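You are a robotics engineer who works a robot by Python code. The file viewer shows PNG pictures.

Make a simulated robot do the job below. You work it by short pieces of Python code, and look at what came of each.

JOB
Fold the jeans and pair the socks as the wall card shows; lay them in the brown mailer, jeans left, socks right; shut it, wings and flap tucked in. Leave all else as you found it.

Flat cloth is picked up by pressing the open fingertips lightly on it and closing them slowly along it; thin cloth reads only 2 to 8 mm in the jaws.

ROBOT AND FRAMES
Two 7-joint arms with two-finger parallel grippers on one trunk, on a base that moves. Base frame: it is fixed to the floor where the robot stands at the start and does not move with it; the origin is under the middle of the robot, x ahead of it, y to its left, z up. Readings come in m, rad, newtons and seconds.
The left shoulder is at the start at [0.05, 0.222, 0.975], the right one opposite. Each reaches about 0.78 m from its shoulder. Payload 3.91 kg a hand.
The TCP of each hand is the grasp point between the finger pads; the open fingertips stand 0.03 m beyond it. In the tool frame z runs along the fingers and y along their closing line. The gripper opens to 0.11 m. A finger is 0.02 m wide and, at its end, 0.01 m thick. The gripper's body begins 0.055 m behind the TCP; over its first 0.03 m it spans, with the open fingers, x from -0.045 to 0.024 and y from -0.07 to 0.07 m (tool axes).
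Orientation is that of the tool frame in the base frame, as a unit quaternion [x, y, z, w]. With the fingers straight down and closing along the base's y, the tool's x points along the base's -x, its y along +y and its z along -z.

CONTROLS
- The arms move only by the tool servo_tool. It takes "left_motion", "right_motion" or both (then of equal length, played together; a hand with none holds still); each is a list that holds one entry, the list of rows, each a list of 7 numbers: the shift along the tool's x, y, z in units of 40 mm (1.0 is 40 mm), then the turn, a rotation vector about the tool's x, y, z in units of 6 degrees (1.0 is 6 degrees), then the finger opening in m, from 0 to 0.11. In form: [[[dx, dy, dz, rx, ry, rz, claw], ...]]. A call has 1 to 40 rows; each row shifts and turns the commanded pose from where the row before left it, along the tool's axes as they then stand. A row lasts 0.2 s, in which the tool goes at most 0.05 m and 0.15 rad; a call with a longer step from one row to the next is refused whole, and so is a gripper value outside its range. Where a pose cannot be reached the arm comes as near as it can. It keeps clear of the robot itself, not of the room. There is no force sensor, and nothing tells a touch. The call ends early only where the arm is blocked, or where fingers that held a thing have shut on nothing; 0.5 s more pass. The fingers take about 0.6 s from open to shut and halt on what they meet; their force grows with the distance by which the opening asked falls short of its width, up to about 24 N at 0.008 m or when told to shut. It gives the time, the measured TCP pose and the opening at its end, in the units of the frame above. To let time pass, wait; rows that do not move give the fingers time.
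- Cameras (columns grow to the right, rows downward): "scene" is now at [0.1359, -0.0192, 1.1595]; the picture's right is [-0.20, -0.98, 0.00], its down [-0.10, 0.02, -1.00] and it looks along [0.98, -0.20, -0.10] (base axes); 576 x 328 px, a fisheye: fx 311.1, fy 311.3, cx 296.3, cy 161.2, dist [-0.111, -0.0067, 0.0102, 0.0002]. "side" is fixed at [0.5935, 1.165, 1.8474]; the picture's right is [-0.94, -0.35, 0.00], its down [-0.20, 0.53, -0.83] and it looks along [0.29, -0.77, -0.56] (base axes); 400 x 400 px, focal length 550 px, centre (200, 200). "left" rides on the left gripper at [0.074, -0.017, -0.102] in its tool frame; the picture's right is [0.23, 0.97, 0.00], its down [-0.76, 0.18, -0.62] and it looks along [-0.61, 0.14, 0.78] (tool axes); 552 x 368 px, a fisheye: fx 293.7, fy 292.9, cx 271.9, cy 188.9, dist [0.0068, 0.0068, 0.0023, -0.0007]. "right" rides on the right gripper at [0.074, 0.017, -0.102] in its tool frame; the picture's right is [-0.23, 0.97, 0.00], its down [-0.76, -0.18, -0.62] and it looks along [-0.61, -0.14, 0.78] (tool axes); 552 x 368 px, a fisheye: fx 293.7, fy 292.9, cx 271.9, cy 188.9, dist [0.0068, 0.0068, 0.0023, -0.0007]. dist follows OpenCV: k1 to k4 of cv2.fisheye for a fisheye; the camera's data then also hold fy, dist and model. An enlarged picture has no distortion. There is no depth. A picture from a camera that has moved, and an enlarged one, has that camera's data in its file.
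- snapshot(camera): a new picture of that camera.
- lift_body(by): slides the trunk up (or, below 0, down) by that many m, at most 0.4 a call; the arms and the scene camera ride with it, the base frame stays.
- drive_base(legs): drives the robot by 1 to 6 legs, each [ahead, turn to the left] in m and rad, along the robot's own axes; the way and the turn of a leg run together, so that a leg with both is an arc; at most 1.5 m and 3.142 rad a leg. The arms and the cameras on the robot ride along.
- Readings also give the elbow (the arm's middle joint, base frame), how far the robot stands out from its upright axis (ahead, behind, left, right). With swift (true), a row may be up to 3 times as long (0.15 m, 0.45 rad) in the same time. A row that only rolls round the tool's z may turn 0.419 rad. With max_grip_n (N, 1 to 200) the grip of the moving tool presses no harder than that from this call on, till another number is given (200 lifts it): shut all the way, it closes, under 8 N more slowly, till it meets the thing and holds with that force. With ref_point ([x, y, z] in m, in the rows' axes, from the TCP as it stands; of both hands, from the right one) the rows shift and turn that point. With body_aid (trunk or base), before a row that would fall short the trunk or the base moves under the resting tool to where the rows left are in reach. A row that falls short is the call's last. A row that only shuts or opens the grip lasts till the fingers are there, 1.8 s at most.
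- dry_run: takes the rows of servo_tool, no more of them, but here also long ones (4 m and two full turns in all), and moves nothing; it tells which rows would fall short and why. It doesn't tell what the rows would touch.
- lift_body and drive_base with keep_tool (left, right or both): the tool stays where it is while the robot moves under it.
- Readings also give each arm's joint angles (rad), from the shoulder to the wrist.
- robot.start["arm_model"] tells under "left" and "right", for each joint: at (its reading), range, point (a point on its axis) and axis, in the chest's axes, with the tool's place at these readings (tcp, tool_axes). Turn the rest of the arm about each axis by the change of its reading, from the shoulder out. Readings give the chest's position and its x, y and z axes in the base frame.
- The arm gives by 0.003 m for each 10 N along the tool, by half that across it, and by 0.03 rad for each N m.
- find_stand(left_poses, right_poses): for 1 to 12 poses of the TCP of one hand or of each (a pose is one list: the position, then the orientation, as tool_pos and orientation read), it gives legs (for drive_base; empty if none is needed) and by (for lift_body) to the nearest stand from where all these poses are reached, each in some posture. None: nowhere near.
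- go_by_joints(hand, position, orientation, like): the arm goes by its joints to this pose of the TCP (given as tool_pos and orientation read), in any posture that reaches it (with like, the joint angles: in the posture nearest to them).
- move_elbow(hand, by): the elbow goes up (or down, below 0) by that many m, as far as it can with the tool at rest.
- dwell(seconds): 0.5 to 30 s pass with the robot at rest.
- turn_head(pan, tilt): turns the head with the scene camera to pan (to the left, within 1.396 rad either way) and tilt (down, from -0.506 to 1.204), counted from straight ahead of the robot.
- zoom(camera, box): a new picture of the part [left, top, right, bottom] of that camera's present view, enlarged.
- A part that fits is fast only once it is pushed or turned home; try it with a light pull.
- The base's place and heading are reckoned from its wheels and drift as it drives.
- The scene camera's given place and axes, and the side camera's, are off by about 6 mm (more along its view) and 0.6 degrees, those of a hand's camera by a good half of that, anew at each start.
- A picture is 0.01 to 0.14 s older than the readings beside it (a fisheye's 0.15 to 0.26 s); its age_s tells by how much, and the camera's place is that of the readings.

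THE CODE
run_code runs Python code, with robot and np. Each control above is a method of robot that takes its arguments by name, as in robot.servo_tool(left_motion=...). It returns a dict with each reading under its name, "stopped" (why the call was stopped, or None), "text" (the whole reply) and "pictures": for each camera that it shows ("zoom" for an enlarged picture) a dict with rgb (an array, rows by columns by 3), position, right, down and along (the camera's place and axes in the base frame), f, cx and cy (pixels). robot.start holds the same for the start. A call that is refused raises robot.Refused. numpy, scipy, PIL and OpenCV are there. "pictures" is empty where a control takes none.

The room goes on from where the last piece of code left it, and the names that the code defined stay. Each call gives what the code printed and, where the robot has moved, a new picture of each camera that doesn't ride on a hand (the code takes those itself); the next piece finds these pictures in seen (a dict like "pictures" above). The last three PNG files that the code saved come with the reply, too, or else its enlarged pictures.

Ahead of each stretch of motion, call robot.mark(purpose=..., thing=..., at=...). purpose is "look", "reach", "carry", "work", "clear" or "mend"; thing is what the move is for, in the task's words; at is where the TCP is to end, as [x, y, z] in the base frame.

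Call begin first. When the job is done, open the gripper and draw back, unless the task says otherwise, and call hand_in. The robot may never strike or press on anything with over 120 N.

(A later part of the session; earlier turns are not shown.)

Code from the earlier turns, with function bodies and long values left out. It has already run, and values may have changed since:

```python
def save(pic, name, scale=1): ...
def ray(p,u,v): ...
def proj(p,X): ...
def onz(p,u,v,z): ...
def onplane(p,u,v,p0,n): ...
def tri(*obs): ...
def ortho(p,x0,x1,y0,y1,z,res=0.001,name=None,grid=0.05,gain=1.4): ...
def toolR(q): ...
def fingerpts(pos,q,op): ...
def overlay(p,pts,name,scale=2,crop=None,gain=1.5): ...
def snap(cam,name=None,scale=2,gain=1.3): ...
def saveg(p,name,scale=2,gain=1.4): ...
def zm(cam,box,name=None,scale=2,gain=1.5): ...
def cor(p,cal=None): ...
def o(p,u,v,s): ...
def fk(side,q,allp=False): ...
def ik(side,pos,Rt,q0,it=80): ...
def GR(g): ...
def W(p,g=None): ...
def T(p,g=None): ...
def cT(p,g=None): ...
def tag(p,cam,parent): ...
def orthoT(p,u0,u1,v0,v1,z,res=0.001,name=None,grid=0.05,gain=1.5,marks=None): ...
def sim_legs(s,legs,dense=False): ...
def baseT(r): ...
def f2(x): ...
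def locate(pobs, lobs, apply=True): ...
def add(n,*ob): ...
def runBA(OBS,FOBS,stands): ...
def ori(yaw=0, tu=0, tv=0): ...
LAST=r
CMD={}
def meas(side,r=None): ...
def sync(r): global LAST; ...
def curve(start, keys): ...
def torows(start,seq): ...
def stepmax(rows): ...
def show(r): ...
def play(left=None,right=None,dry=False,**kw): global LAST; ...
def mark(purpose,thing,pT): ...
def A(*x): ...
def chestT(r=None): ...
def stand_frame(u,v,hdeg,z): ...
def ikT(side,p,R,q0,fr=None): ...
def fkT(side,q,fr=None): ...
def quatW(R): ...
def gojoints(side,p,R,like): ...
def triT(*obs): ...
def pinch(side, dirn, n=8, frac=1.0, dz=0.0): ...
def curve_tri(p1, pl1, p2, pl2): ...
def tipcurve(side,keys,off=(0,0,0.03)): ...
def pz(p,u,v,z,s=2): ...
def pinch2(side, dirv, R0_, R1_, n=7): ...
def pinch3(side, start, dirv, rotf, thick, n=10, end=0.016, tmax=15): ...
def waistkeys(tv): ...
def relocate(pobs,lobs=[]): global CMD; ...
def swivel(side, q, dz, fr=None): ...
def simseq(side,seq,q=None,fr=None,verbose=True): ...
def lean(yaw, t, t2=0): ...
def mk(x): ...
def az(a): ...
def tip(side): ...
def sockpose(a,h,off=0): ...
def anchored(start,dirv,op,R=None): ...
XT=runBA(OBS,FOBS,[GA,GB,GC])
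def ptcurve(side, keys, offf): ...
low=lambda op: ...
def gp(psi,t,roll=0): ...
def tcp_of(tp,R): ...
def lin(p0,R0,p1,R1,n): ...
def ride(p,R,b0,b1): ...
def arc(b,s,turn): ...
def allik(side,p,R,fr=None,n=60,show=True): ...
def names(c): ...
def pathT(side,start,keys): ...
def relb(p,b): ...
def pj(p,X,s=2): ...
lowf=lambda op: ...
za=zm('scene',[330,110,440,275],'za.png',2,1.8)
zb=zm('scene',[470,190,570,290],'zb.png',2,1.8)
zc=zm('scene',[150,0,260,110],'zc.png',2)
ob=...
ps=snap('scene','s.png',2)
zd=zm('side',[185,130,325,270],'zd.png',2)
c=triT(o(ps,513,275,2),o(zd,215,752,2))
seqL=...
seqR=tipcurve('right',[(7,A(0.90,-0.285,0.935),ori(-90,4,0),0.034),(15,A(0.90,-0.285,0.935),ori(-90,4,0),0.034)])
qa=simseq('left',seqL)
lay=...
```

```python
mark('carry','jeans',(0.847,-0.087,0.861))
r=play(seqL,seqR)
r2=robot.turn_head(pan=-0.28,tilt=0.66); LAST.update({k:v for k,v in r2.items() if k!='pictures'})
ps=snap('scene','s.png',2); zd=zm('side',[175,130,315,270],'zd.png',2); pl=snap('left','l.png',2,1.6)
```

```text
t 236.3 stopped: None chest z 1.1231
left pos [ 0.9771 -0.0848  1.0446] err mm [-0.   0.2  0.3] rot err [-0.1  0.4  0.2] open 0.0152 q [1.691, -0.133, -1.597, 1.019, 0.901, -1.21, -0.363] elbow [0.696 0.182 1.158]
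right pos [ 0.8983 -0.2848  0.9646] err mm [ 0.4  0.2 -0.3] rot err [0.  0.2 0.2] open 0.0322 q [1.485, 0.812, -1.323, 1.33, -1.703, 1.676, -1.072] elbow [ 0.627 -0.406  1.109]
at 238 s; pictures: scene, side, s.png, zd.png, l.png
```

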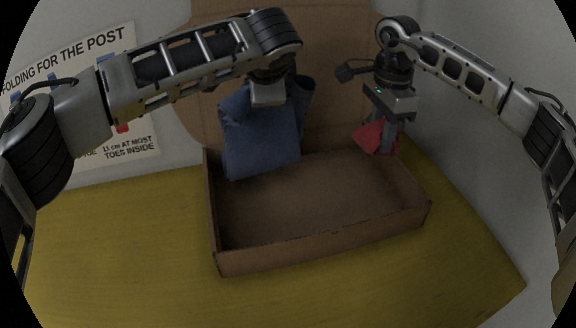

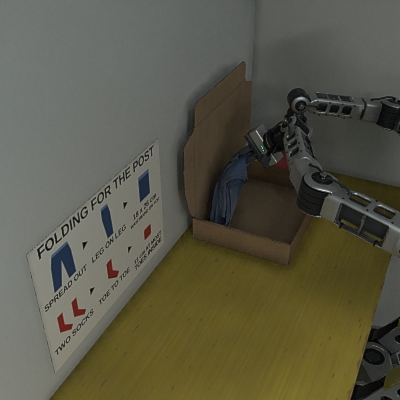

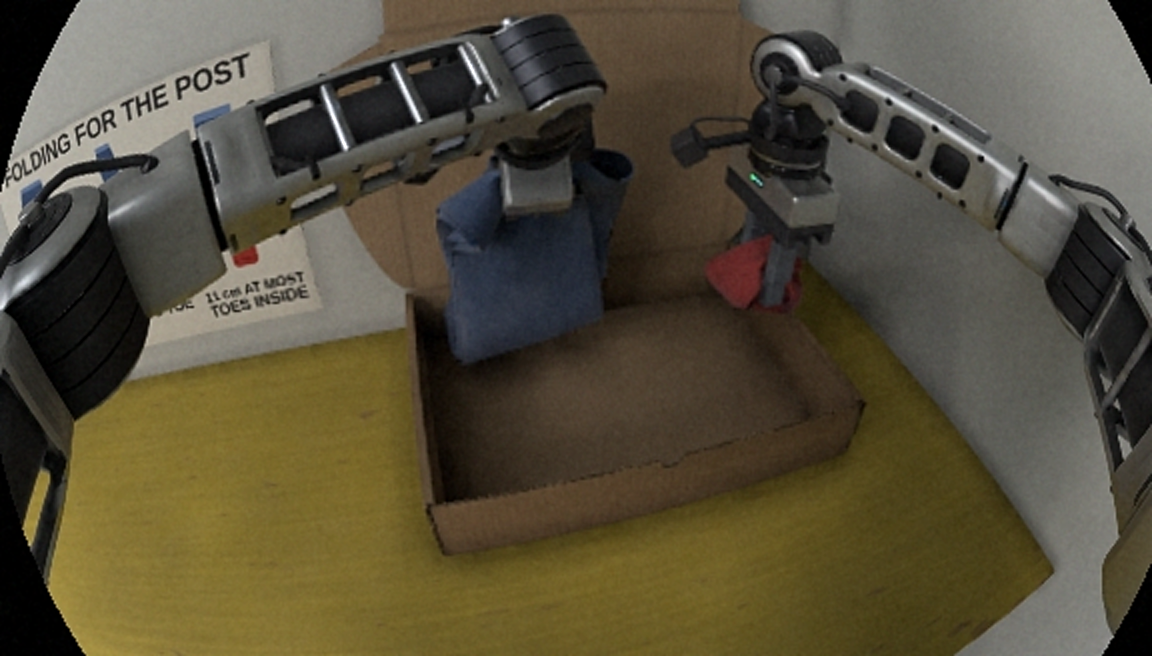

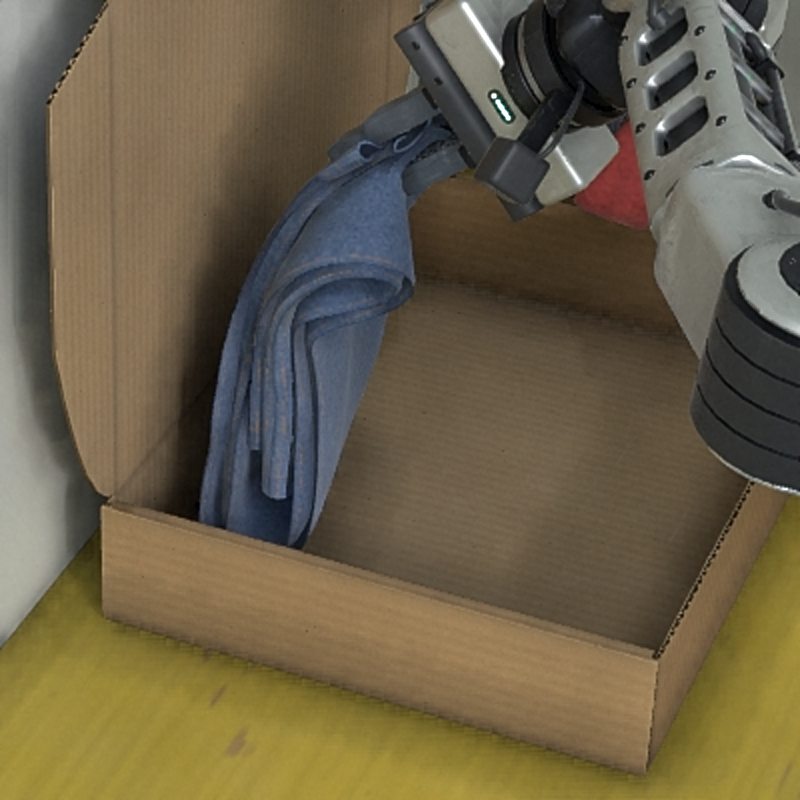

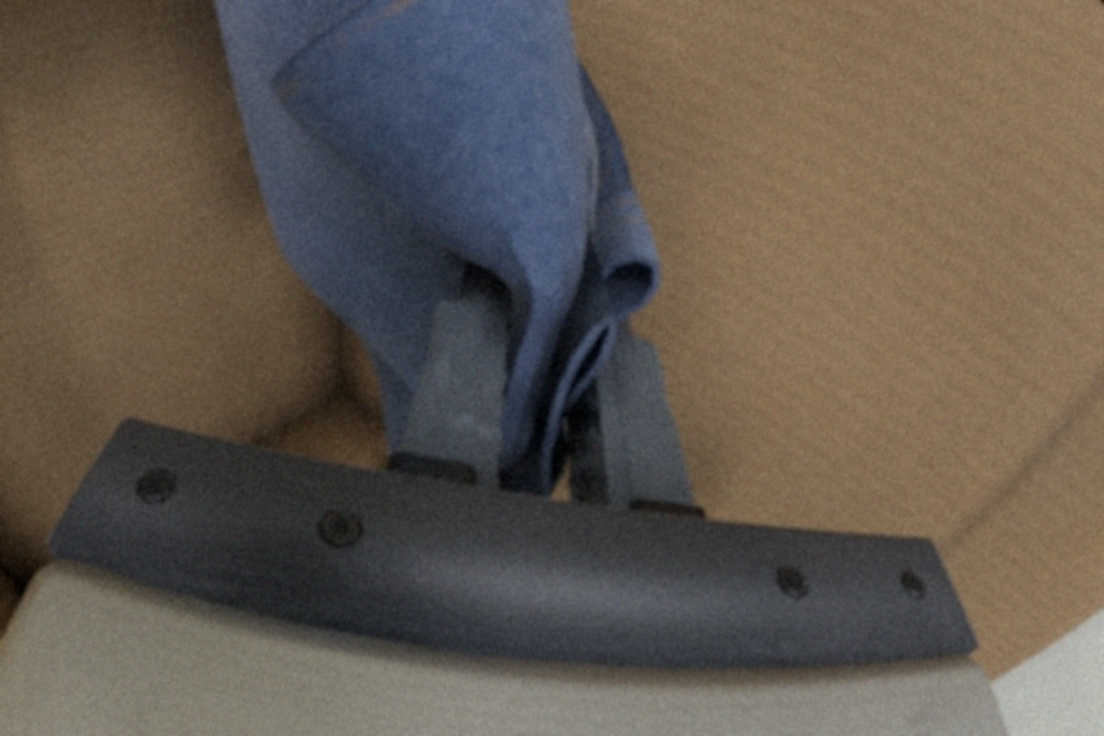

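```python
seqL=tipcurve('left',[(2,A(1.012,-0.087,1.012),gp(-5,53),0.0),(5,A(0.972,-0.087,0.985),gp(-4,57),0.0),(10,A(0.905,-0.087,0.935),gp(-1,58),0.0)])
simseq('left',seqL)
r=play(seqL,None)
ps=snap('scene','s.png',2); zd=zm('side',[175,150,315,290],'zd.png',2); za=zm('scene',[190,90,370,270],'za.png',2,1.9)
```

```text
left max err 0.0001 elbow vmin 0.181 elbow z 1.11..1.15 end elbow [0.701 0.198 1.115] 
   qmin [ 1.56 -0.14 -1.79  1.01  0.55 -1.45 -0.35] qmax [ 1.68 -0.07 -1.61  1.5   0.87 -1.15  0.18]
t 240.4 stopped: None chest z 1.1236
left pos [ 0.8794 -0.0864  0.9517] err mm [-0.2  0.1  0.8] rot err [-0.1  0.1 -0.3] open 0.0152 q [1.557, -0.079, -1.791, 1.506, 0.548, -1.443, 0.182] elbow [0.701 0.199 1.115]
right pos [ 0.8983 -0.2848  0.9646] err mm [ 0.4  0.2 -0.3] rot err [0.  0.2 0.2] open 0.0322 q [1.484, 0.812, -1.323, 1.33, -1.705, 1.676, -1.072] elbow [ 0.627 -0.406  1.109]
at 241 s; pictures: scene, side, s.png, zd.png, za.png
```

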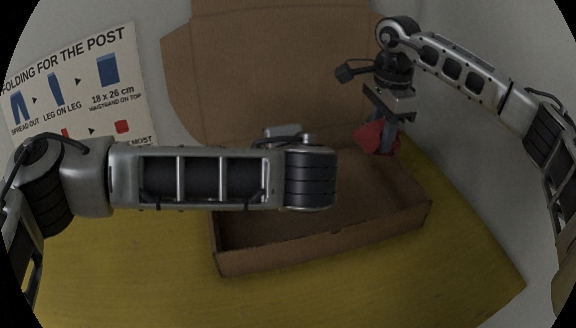

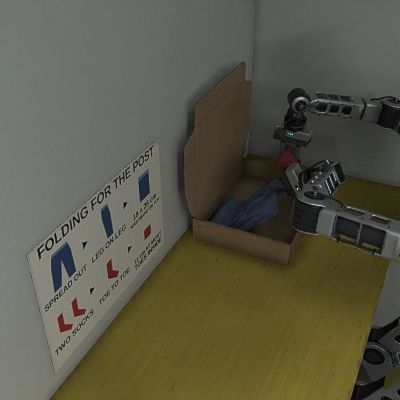

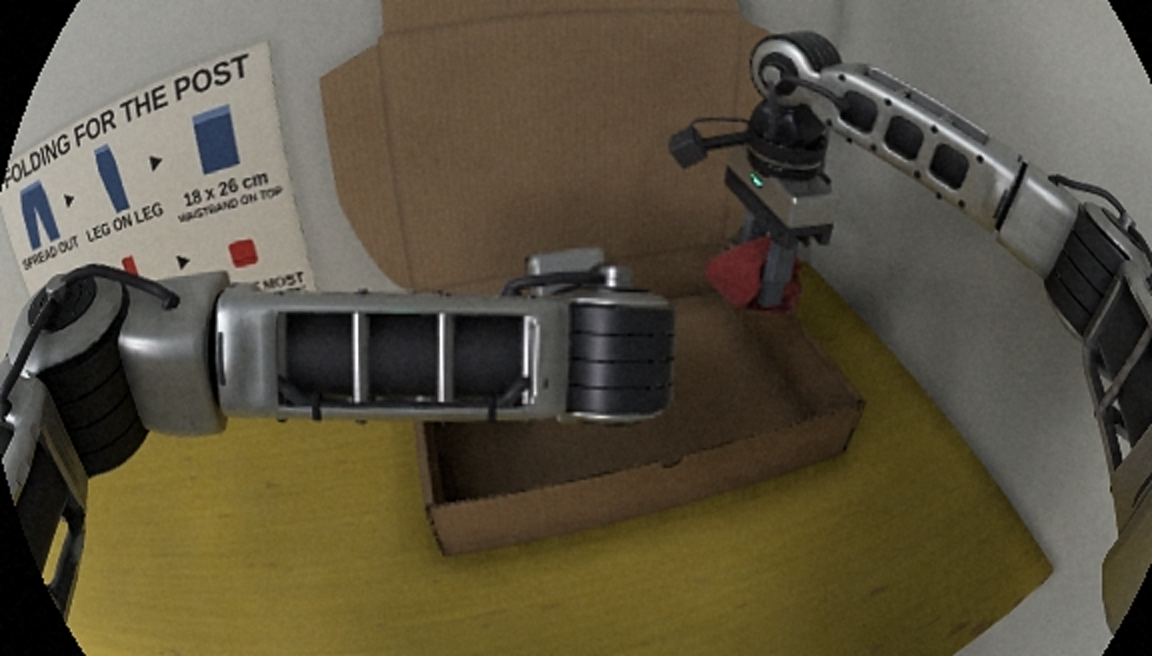

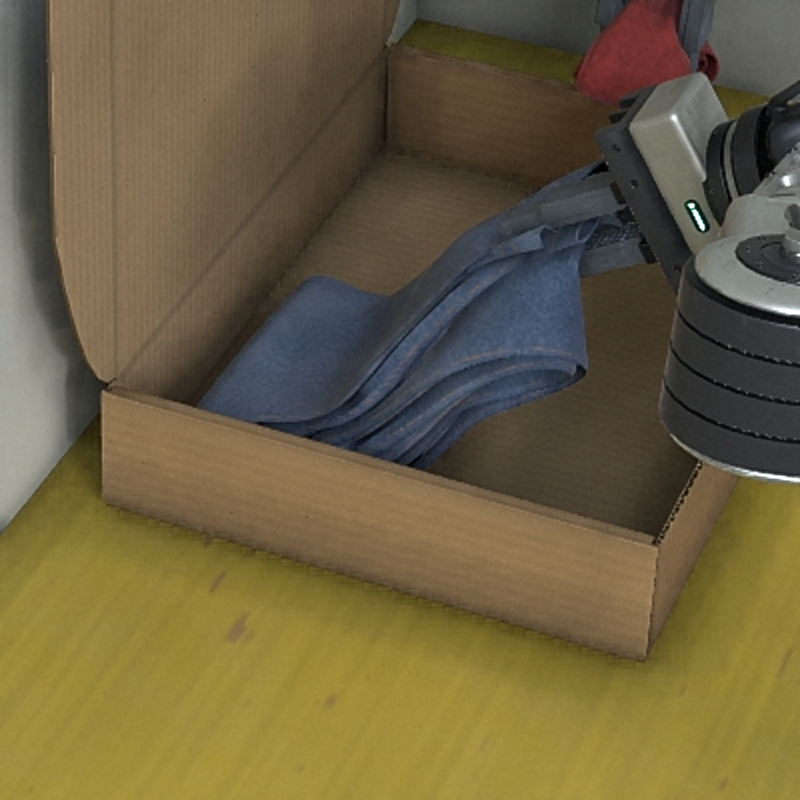

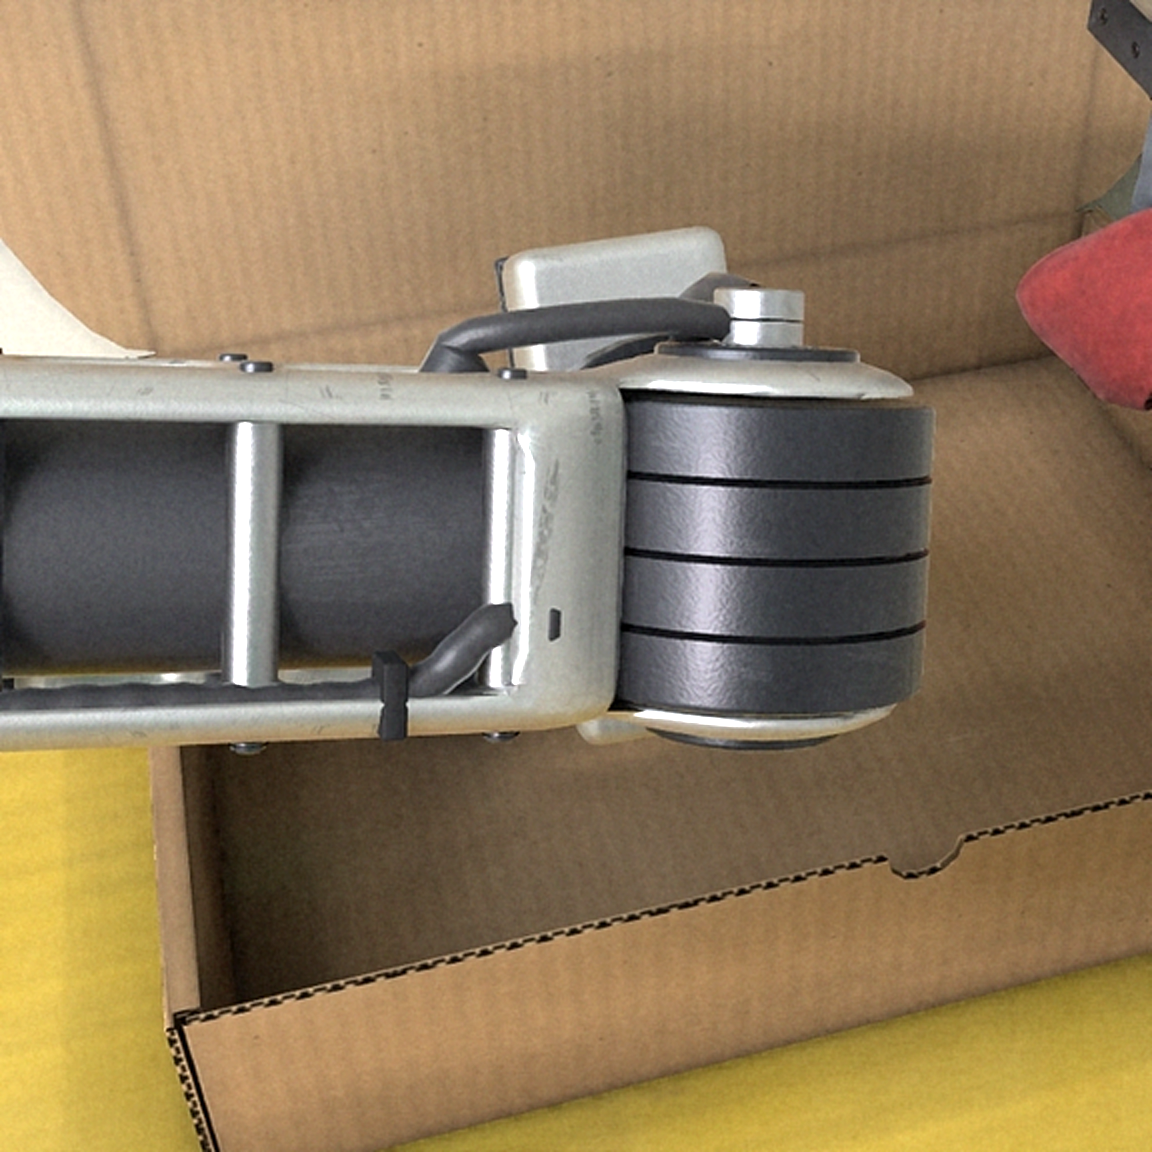

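```python
for zz in (0.82,0.835): print(pz(zd,308,280,zz),pz(zd,202,404,zz))
print(pj(zd,[XT['BLtop'],XT['FLtop'],XT['BRbotin'],XT['BRtopin']]))
print('corner',onplane(cT(zd),585/2,375/2,A(0,0.0,0),A(0,1,0)))
```

```text
[ 1.0533 -0.1703  0.82  ] [ 1.059  -0.0355  0.82  ]
[ 1.0451 -0.1501  0.835 ] [ 1.0508 -0.0173  0.835 ]
[[102.6 394. ]
 [655.9 545.6]
 [385.2 147.2]
 [388.3  46.1]]
corner [0.8354 0.     0.9328]
at 241 s; pictures: none, as the robot has not moved
```

```python
seqL=tipcurve('left',[(4,A(0.87,-0.087,0.888),gp(0,48),0.0),(7,A(0.857,-0.087,0.852),gp(0,36),0.0),(10,A(0.864,-0.087,0.833),gp(0,29),0.0)])
r=play(seqL,None)
ps=snap('scene','s.png',2); zd=zm('side',[175,150,315,290],'zd.png',2); pl=snap('left','l.png',2,1.8)
```

```text
t 243.3 stopped: None chest z 1.1244
left pos [ 0.8487 -0.087   0.8614] err mm [-0.7  0.   2.2] rot err [-0.2  0.2  0.2] open 0.0152 q [1.396, -0.099, -1.689, 1.306, 0.92, -1.374, -0.059] elbow [0.695 0.192 1.071]
right pos [ 0.8979 -0.2847  0.9648] err mm [ 0.   0.3 -0.1] rot err [0.  0.2 0.2] open 0.0322 q [1.482, 0.812, -1.325, 1.33, -1.705, 1.674, -1.072] elbow [ 0.627 -0.406  1.11 ]
at 244 s; pictures: scene, side, s.png, zd.png, l.png
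```

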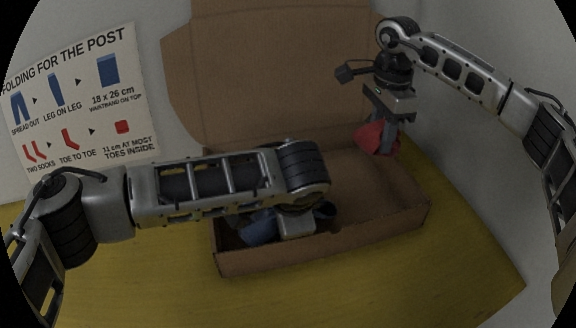

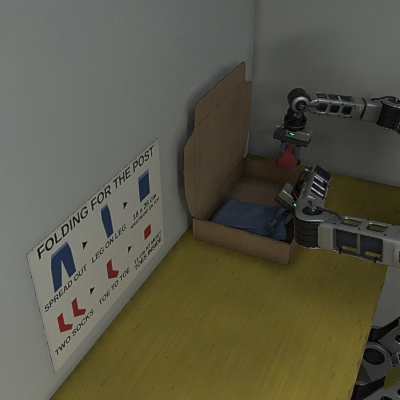

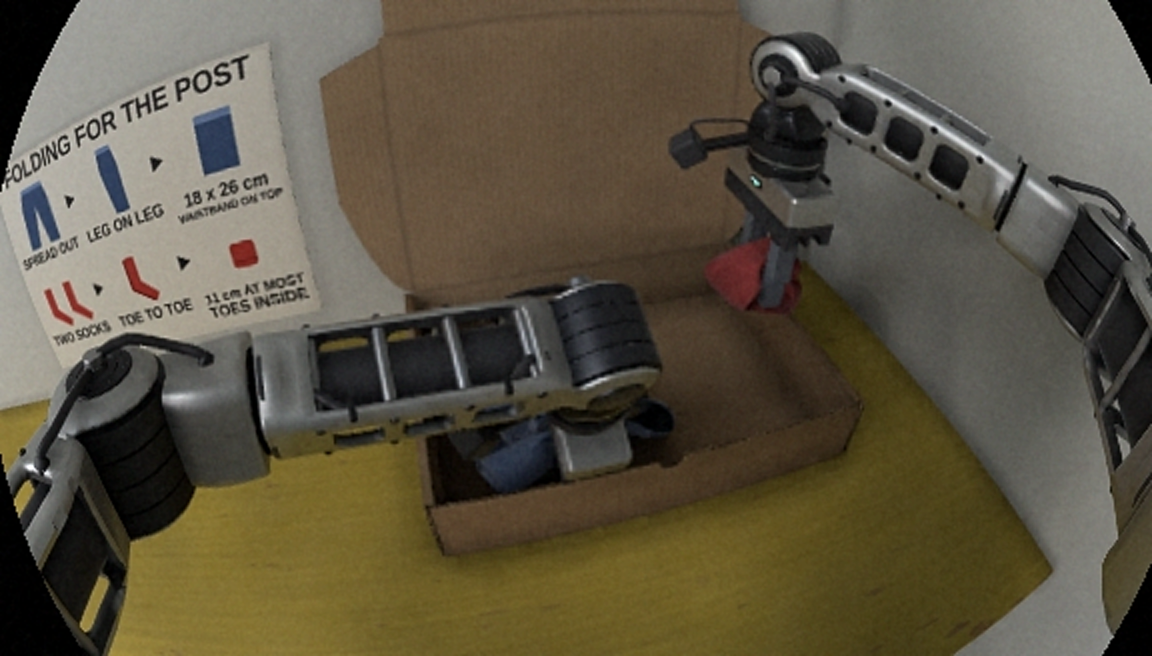

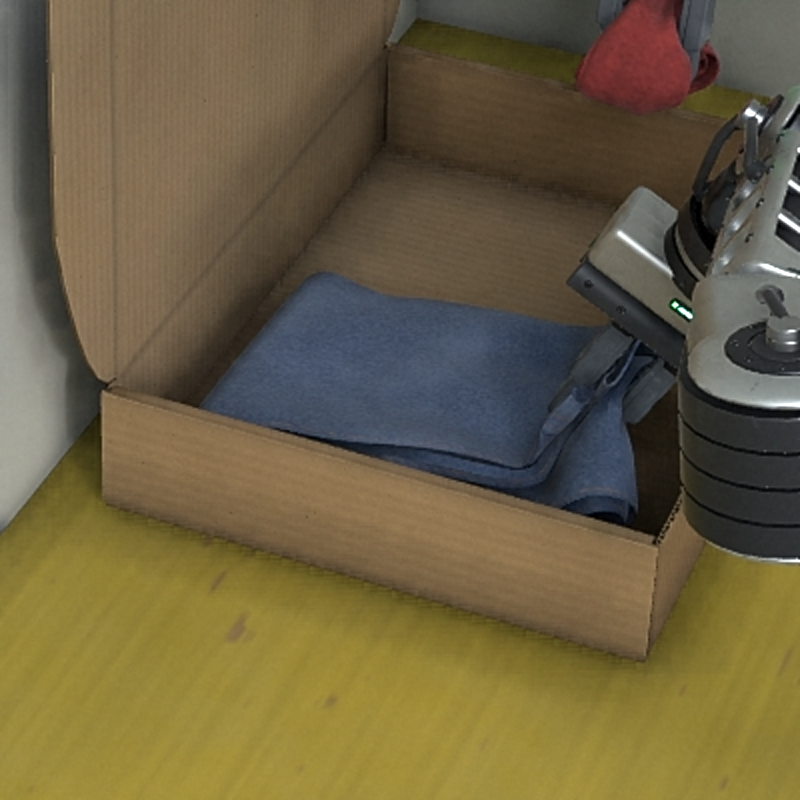

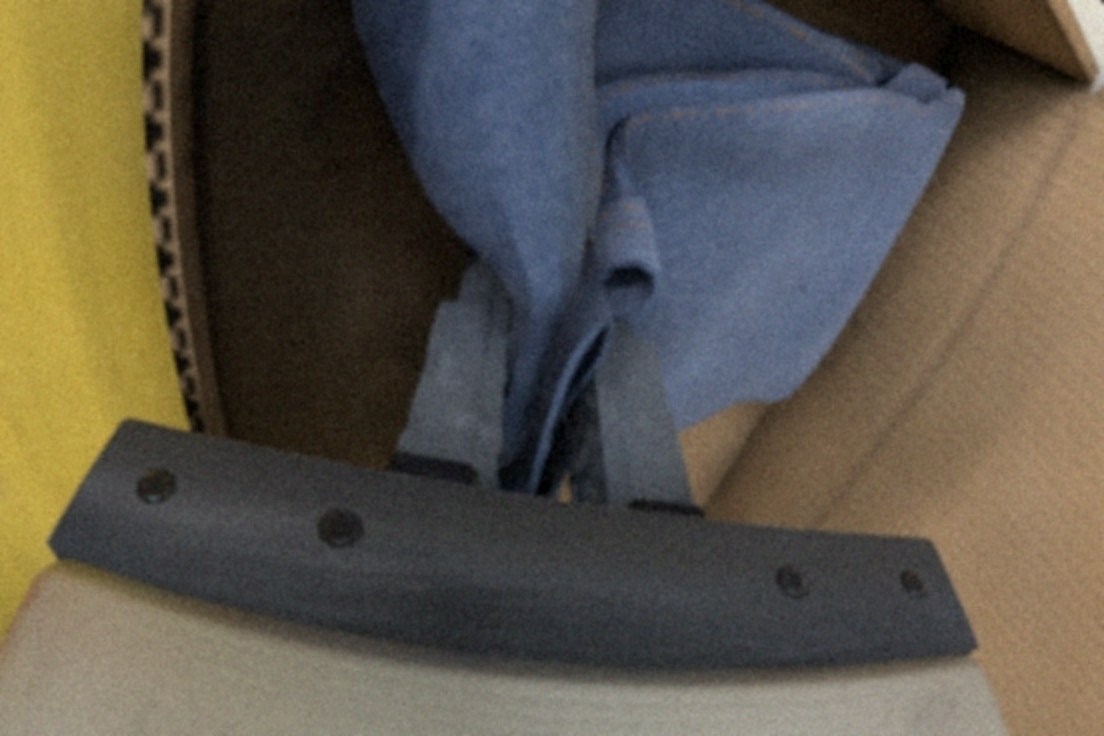

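```python
U=A(0.872,-0.087,0.839)
seqL=[]
for op,tt in [(0.022,28),(0.029,25),(0.036,22),(0.043,18),(0.050,13),(0.057,8),(0.063,3),(0.066,0)]:
    R_=gp(0,tt); seqL.append((U-R_.apply([0,op/2,0.03]),R_,op))
    lo=seqL[-1][0]+R_.apply([0,-op/2-0.016,0.03]); zz=R_.apply([0,0,1]); print(lo.round(3),(lo+zz*(0.875-lo[2])/zz[2]).round(3))
p_=seqL[-1][0]
seqL+=[(p_+A(0.001,0,dz),gp(0,0),0.066) for dz in (0.01,0.03,0.055,0.075,0.085)]
simseq('left',seqL)
mark('clear','jeans',tuple(seqL[-1][0]))
r=play(seqL,None)
ps=snap('scene','s.png',2); zd=zm('side',[175,150,315,290],'zd.png',2); pl=snap('left','l.png',2,1.8)
```

```text
[ 0.838 -0.087  0.821] [ 0.81  -0.087  0.875]
[ 0.831 -0.087  0.82 ] [ 0.806 -0.087  0.875]
[ 0.824 -0.087  0.82 ] [ 0.801 -0.087  0.875]
[ 0.816 -0.087  0.821] [ 0.798 -0.087  0.875]
[ 0.808 -0.087  0.824] [ 0.796 -0.087  0.875]
[ 0.8   -0.087  0.829] [ 0.793 -0.087  0.875]
[ 0.793 -0.087  0.835] [ 0.791 -0.087  0.875]
[ 0.79  -0.087  0.839] [ 0.79  -0.087  0.875]
left max err 0.0001 elbow vmin 0.159 elbow z 1.07..1.12 end elbow [0.693 0.16  1.115] 
   qmin [ 1.38 -0.21 -1.68  0.88  0.93 -1.68 -0.48] qmax [ 1.53 -0.1  -1.41  1.3   1.43 -1.37 -0.07]
t 247.5 stopped: None chest z 1.1219
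left pos [ 0.8397 -0.0871  0.9553] err mm [-0.3 -0.1  1.3] rot err [ 0.2  0.  -0.1] open 0.0666 q [1.539, -0.213, -1.412, 0.904, 1.442, -1.684, -0.469] elbow [0.692 0.159 1.116]
right pos [ 0.8982 -0.2848  0.9648] err mm [ 0.3  0.2 -0.1] rot err [0.  0.2 0.2] open 0.0322 q [1.487, 0.812, -1.323, 1.33, -1.703, 1.679, -1.072] elbow [ 0.627 -0.406  1.108]
at 247 s; pictures: scene, side, s.png, zd.png, l.png
```

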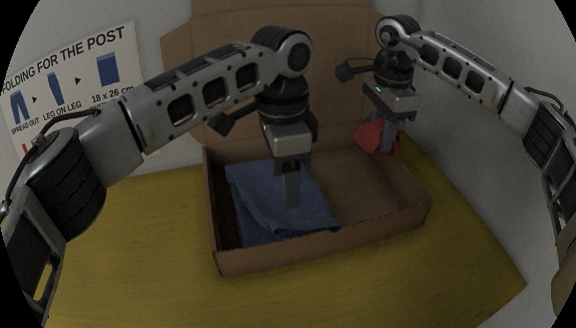

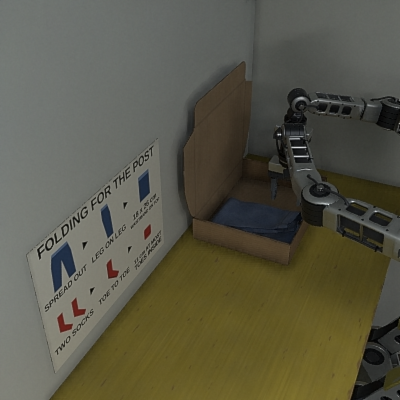

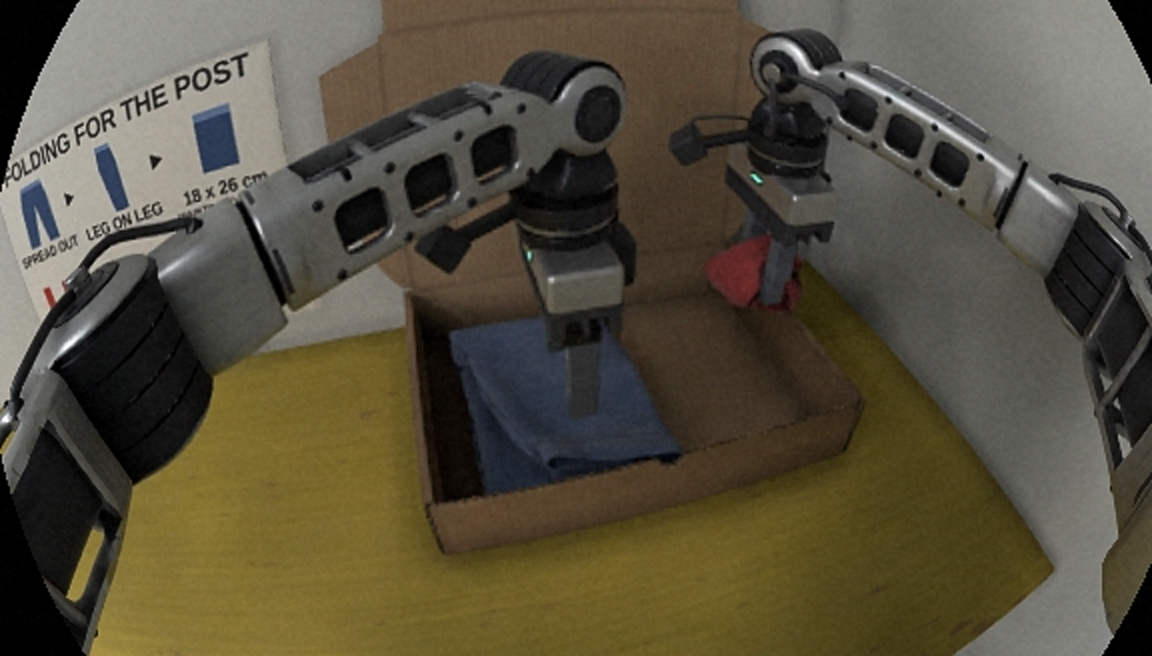

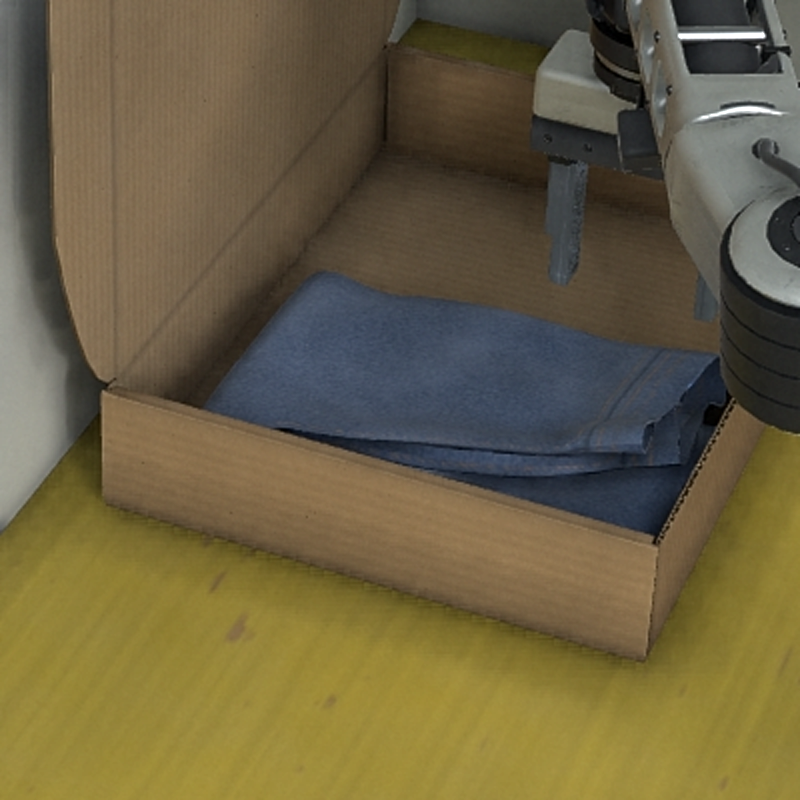

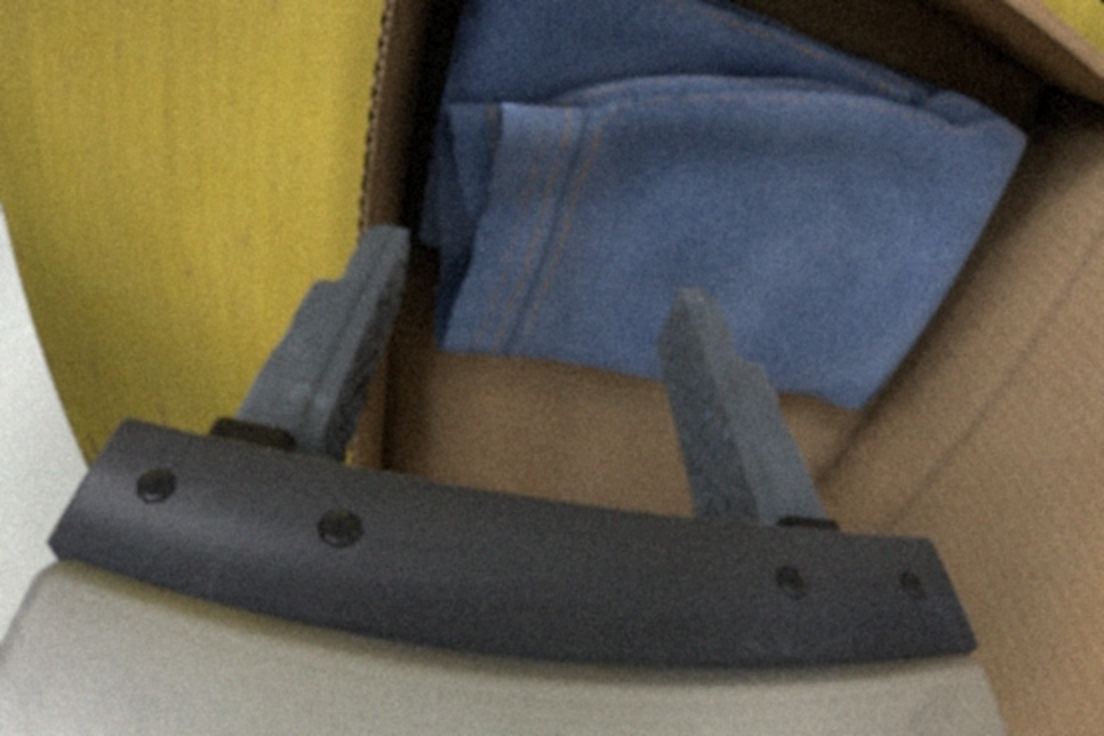

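```python
orthoT(pl,0.75,1.10,-0.25,0.08,0.825,0.0004,'o.png',grid=0.02,gain=1.9)
orthoT(ps,0.75,1.10,-0.25,0.08,0.825,0.0004,'o2.png',grid=0.02,gain=2.0)
z3=zm('left',[150,0,330,180],'z3.png',2,2.3)
```

```text
at 247 s; pictures: o.png, o2.png, z3.png
```

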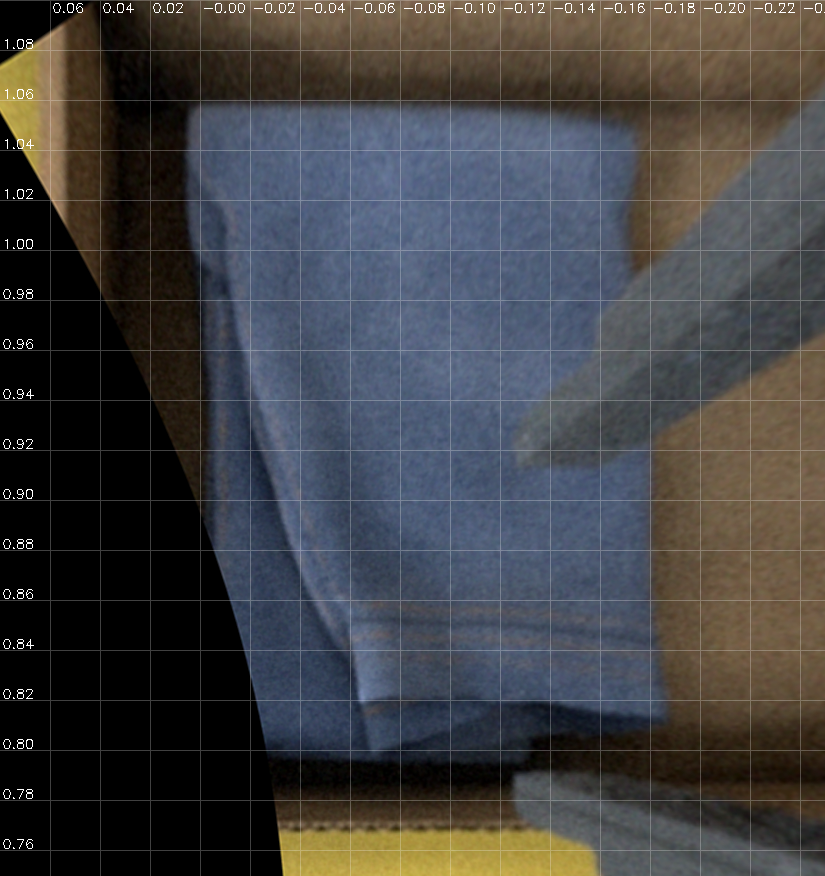

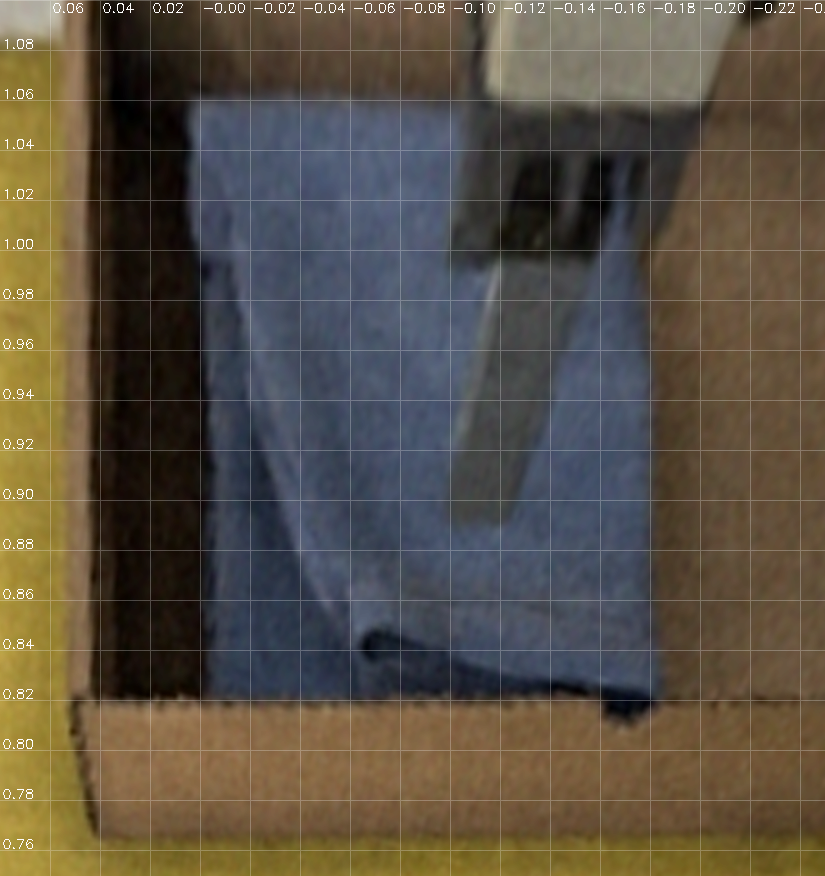

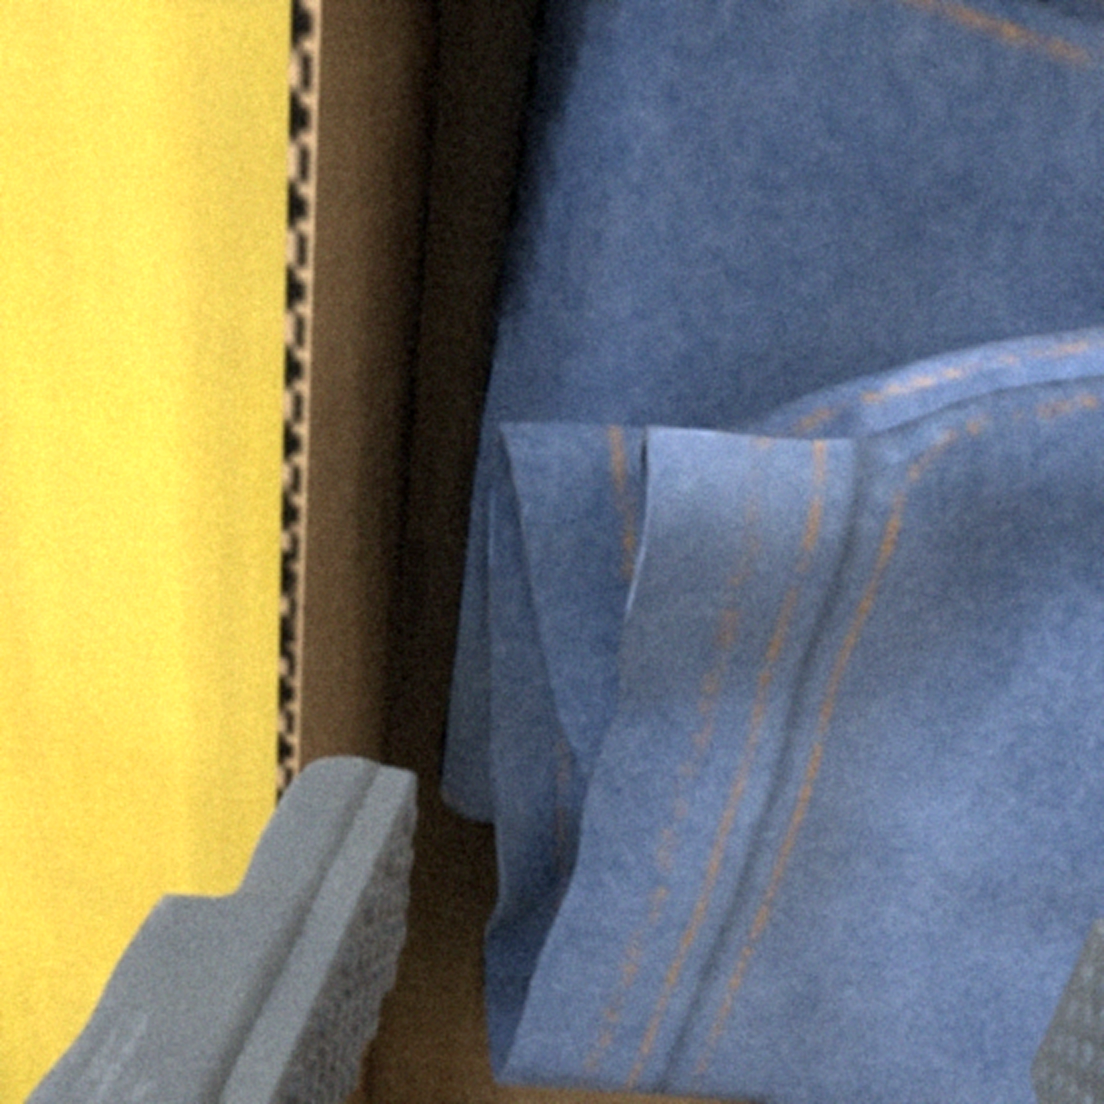

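```python
p0=21.0; Rf=gp(0,90-p0)
U0=A(1.0797,-0.035,1.2375)+0.027*Rf.apply([0,0,1])
tipF=U0-0.04*Rf.apply([0,1,0])           # fingertip centre at the start of the flap fold
preF=tipF-0.085*Rf.apply([0,0,1])+0.004*Rf.apply([0,1,0])
seqL=tipcurve('left',[(5,A(0.875,-0.05,1.04),gp(0,25),0.08),(14,preF,Rf,0.10),(18,preF,Rf,0.10)])
Rk=ori(-90,0,0); cS=A(0.935,-0.252,0.808)
seqR=tipcurve('right',[(2,A(0.908,-0.28,0.933),ori(-90,3,0),0.034),(5,A(0.93,-0.257,0.89),ori(-90,1,0),0.034),(10,cS,Rk,0.034),(11,cS,Rk,0.04),(18,cS,Rk,0.092)])
simseq('left',seqL); simseq('right',seqR)
print(preF)
play(seqL,seqR,dry=True)
```

```text
left max err 0.0001 elbow vmin 0.167 elbow z 1.12..1.24 end elbow [0.681 0.215 1.235] 
   qmin [ 1.55 -0.19 -1.51  0.95  0.79 -1.68 -0.45] qmax [ 1.96  0.02 -1.4   1.33  1.43 -1.29 -0.29]
right max err 0.0001 elbow vmin -0.403 elbow z 1.06..1.11 end elbow [ 0.663 -0.345  1.059] 
   qmin [ 1.32  0.56 -1.4   0.96 -1.77  1.48 -1.17] qmax [ 1.49  0.8  -1.33  1.31 -1.71  1.69 -1.07]
[ 1.0127 -0.035   1.2247]
{'left_motion': (np.float64(0.0316), np.float64(0.115)), 'right_motion': (np.float64(0.0217), np.float64(0.013))}
every row is in reach
at 247 s; pictures: scene, side
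```

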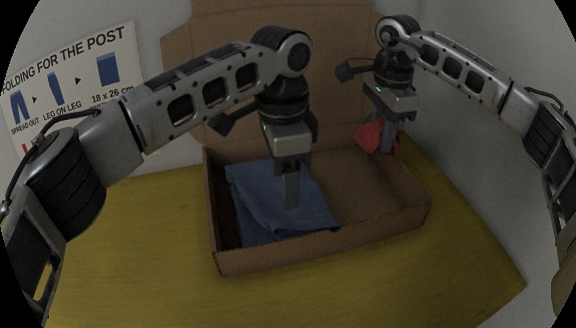

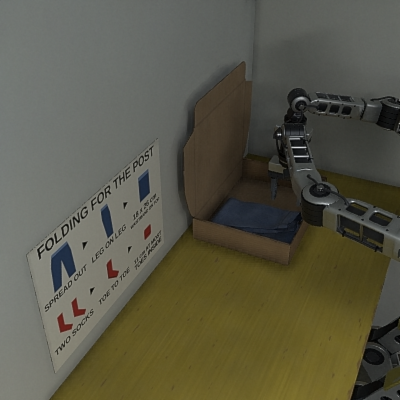

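```python
mark('carry','socks',(0.935,-0.252,0.838))
r=play(seqL,seqR)
ps=snap('scene','s.png',2); pr=snap('right','r.png',2,1.5); zd=zm('side',[215,150,325,260],'zd.png',2)
```

```text
t 251.4 stopped: None chest z 1.123
left pos [ 0.985  -0.0346  1.2363] err mm [0.3 0.4 0.9] rot err [ 0.1 -0.   0.1] open 0.0995 q [1.946, -0.021, -1.489, 1.103, 0.775, -1.297, -0.37] elbow [0.682 0.215 1.234]
right pos [ 0.9352 -0.2516  0.8376] err mm [ 0.2  0.4 -0.4] rot err [-0.1 -0.2  0.3] open 0.0914 q [1.312, 0.559, -1.398, 0.963, -1.772, 1.473, -1.175] elbow [ 0.663 -0.345  1.059]
at 251 s; pictures: scene, side, s.png, r.png, zd.png
```

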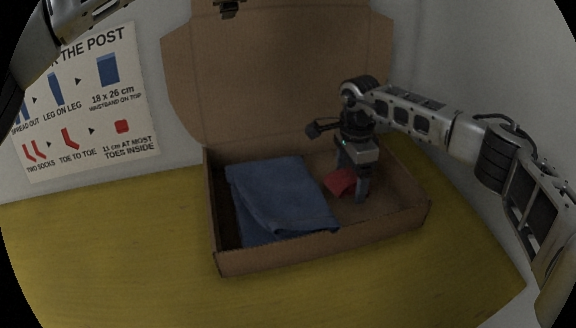

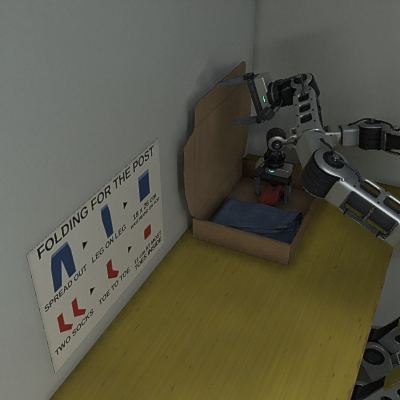

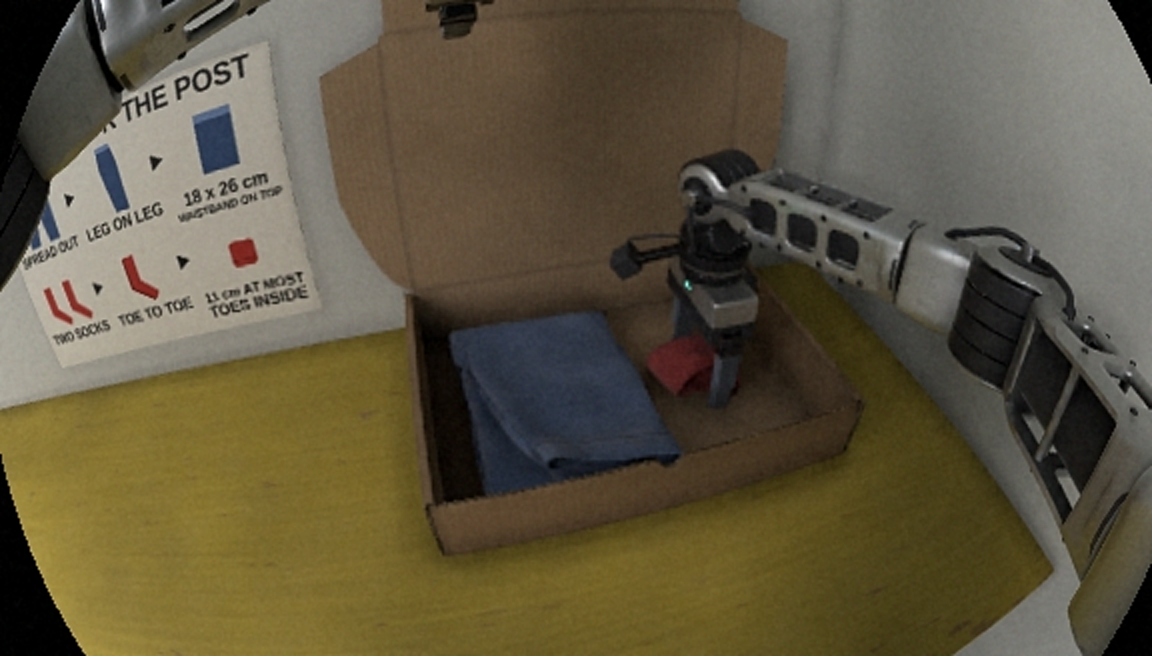

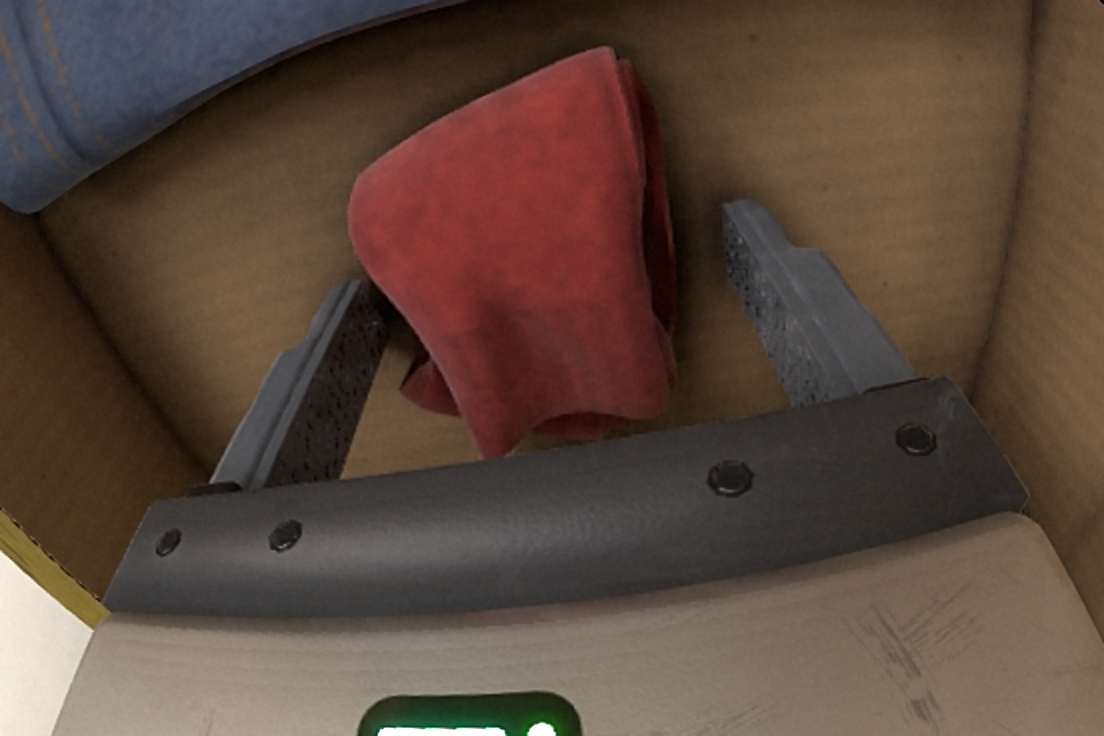

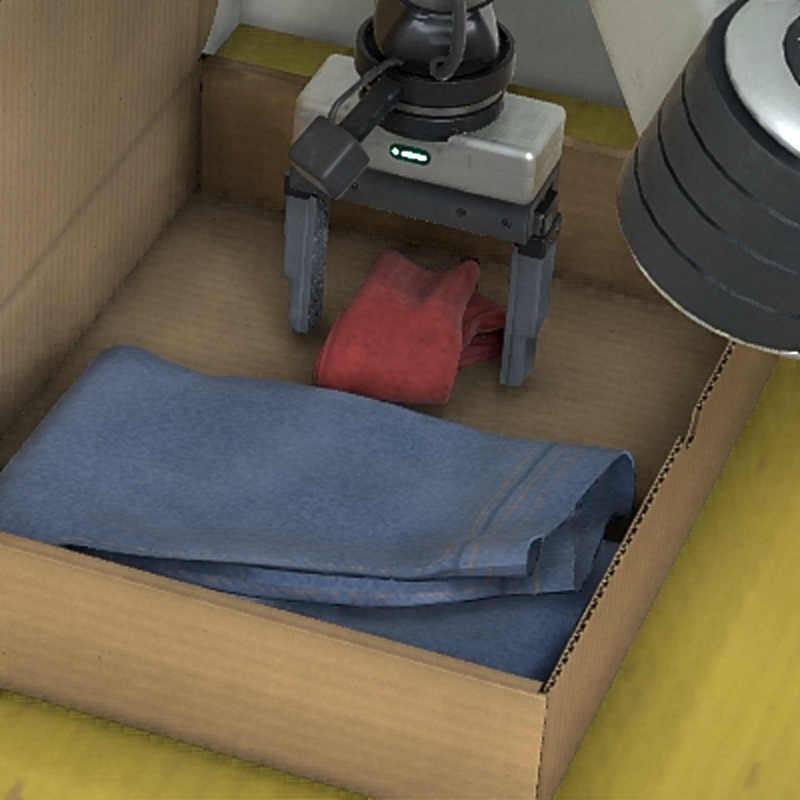

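```python
print(triT(o(pr,487,458,2),o(zd,478,260,2)))
print(triT(o(pr,665,415,2),o(zd,388,250,2)))
print(triT(o(pr,352,200,2),o(zd,450,395,2)))
print(triT(o(pr,610,48,2),o(zd,315,378,2)))
za=zm('scene',[305,145,395,225],'za.png',2,2.2)
z3=zm('right',[150,10,380,240],'z3.png',2,1.7)
```

```text
(array([ 0.914 , -0.2803,  0.8438]), [0.0018, 0.0018])
(array([ 0.9574, -0.28  ,  0.8384]), [0.0014, 0.0014])
(array([ 0.8999, -0.2157,  0.8165]), [0.0024, 0.0024])
(array([ 0.9606, -0.1981,  0.8177]), [0.0003, 0.0003])
at 251 s; pictures: za.png, z3.png
```

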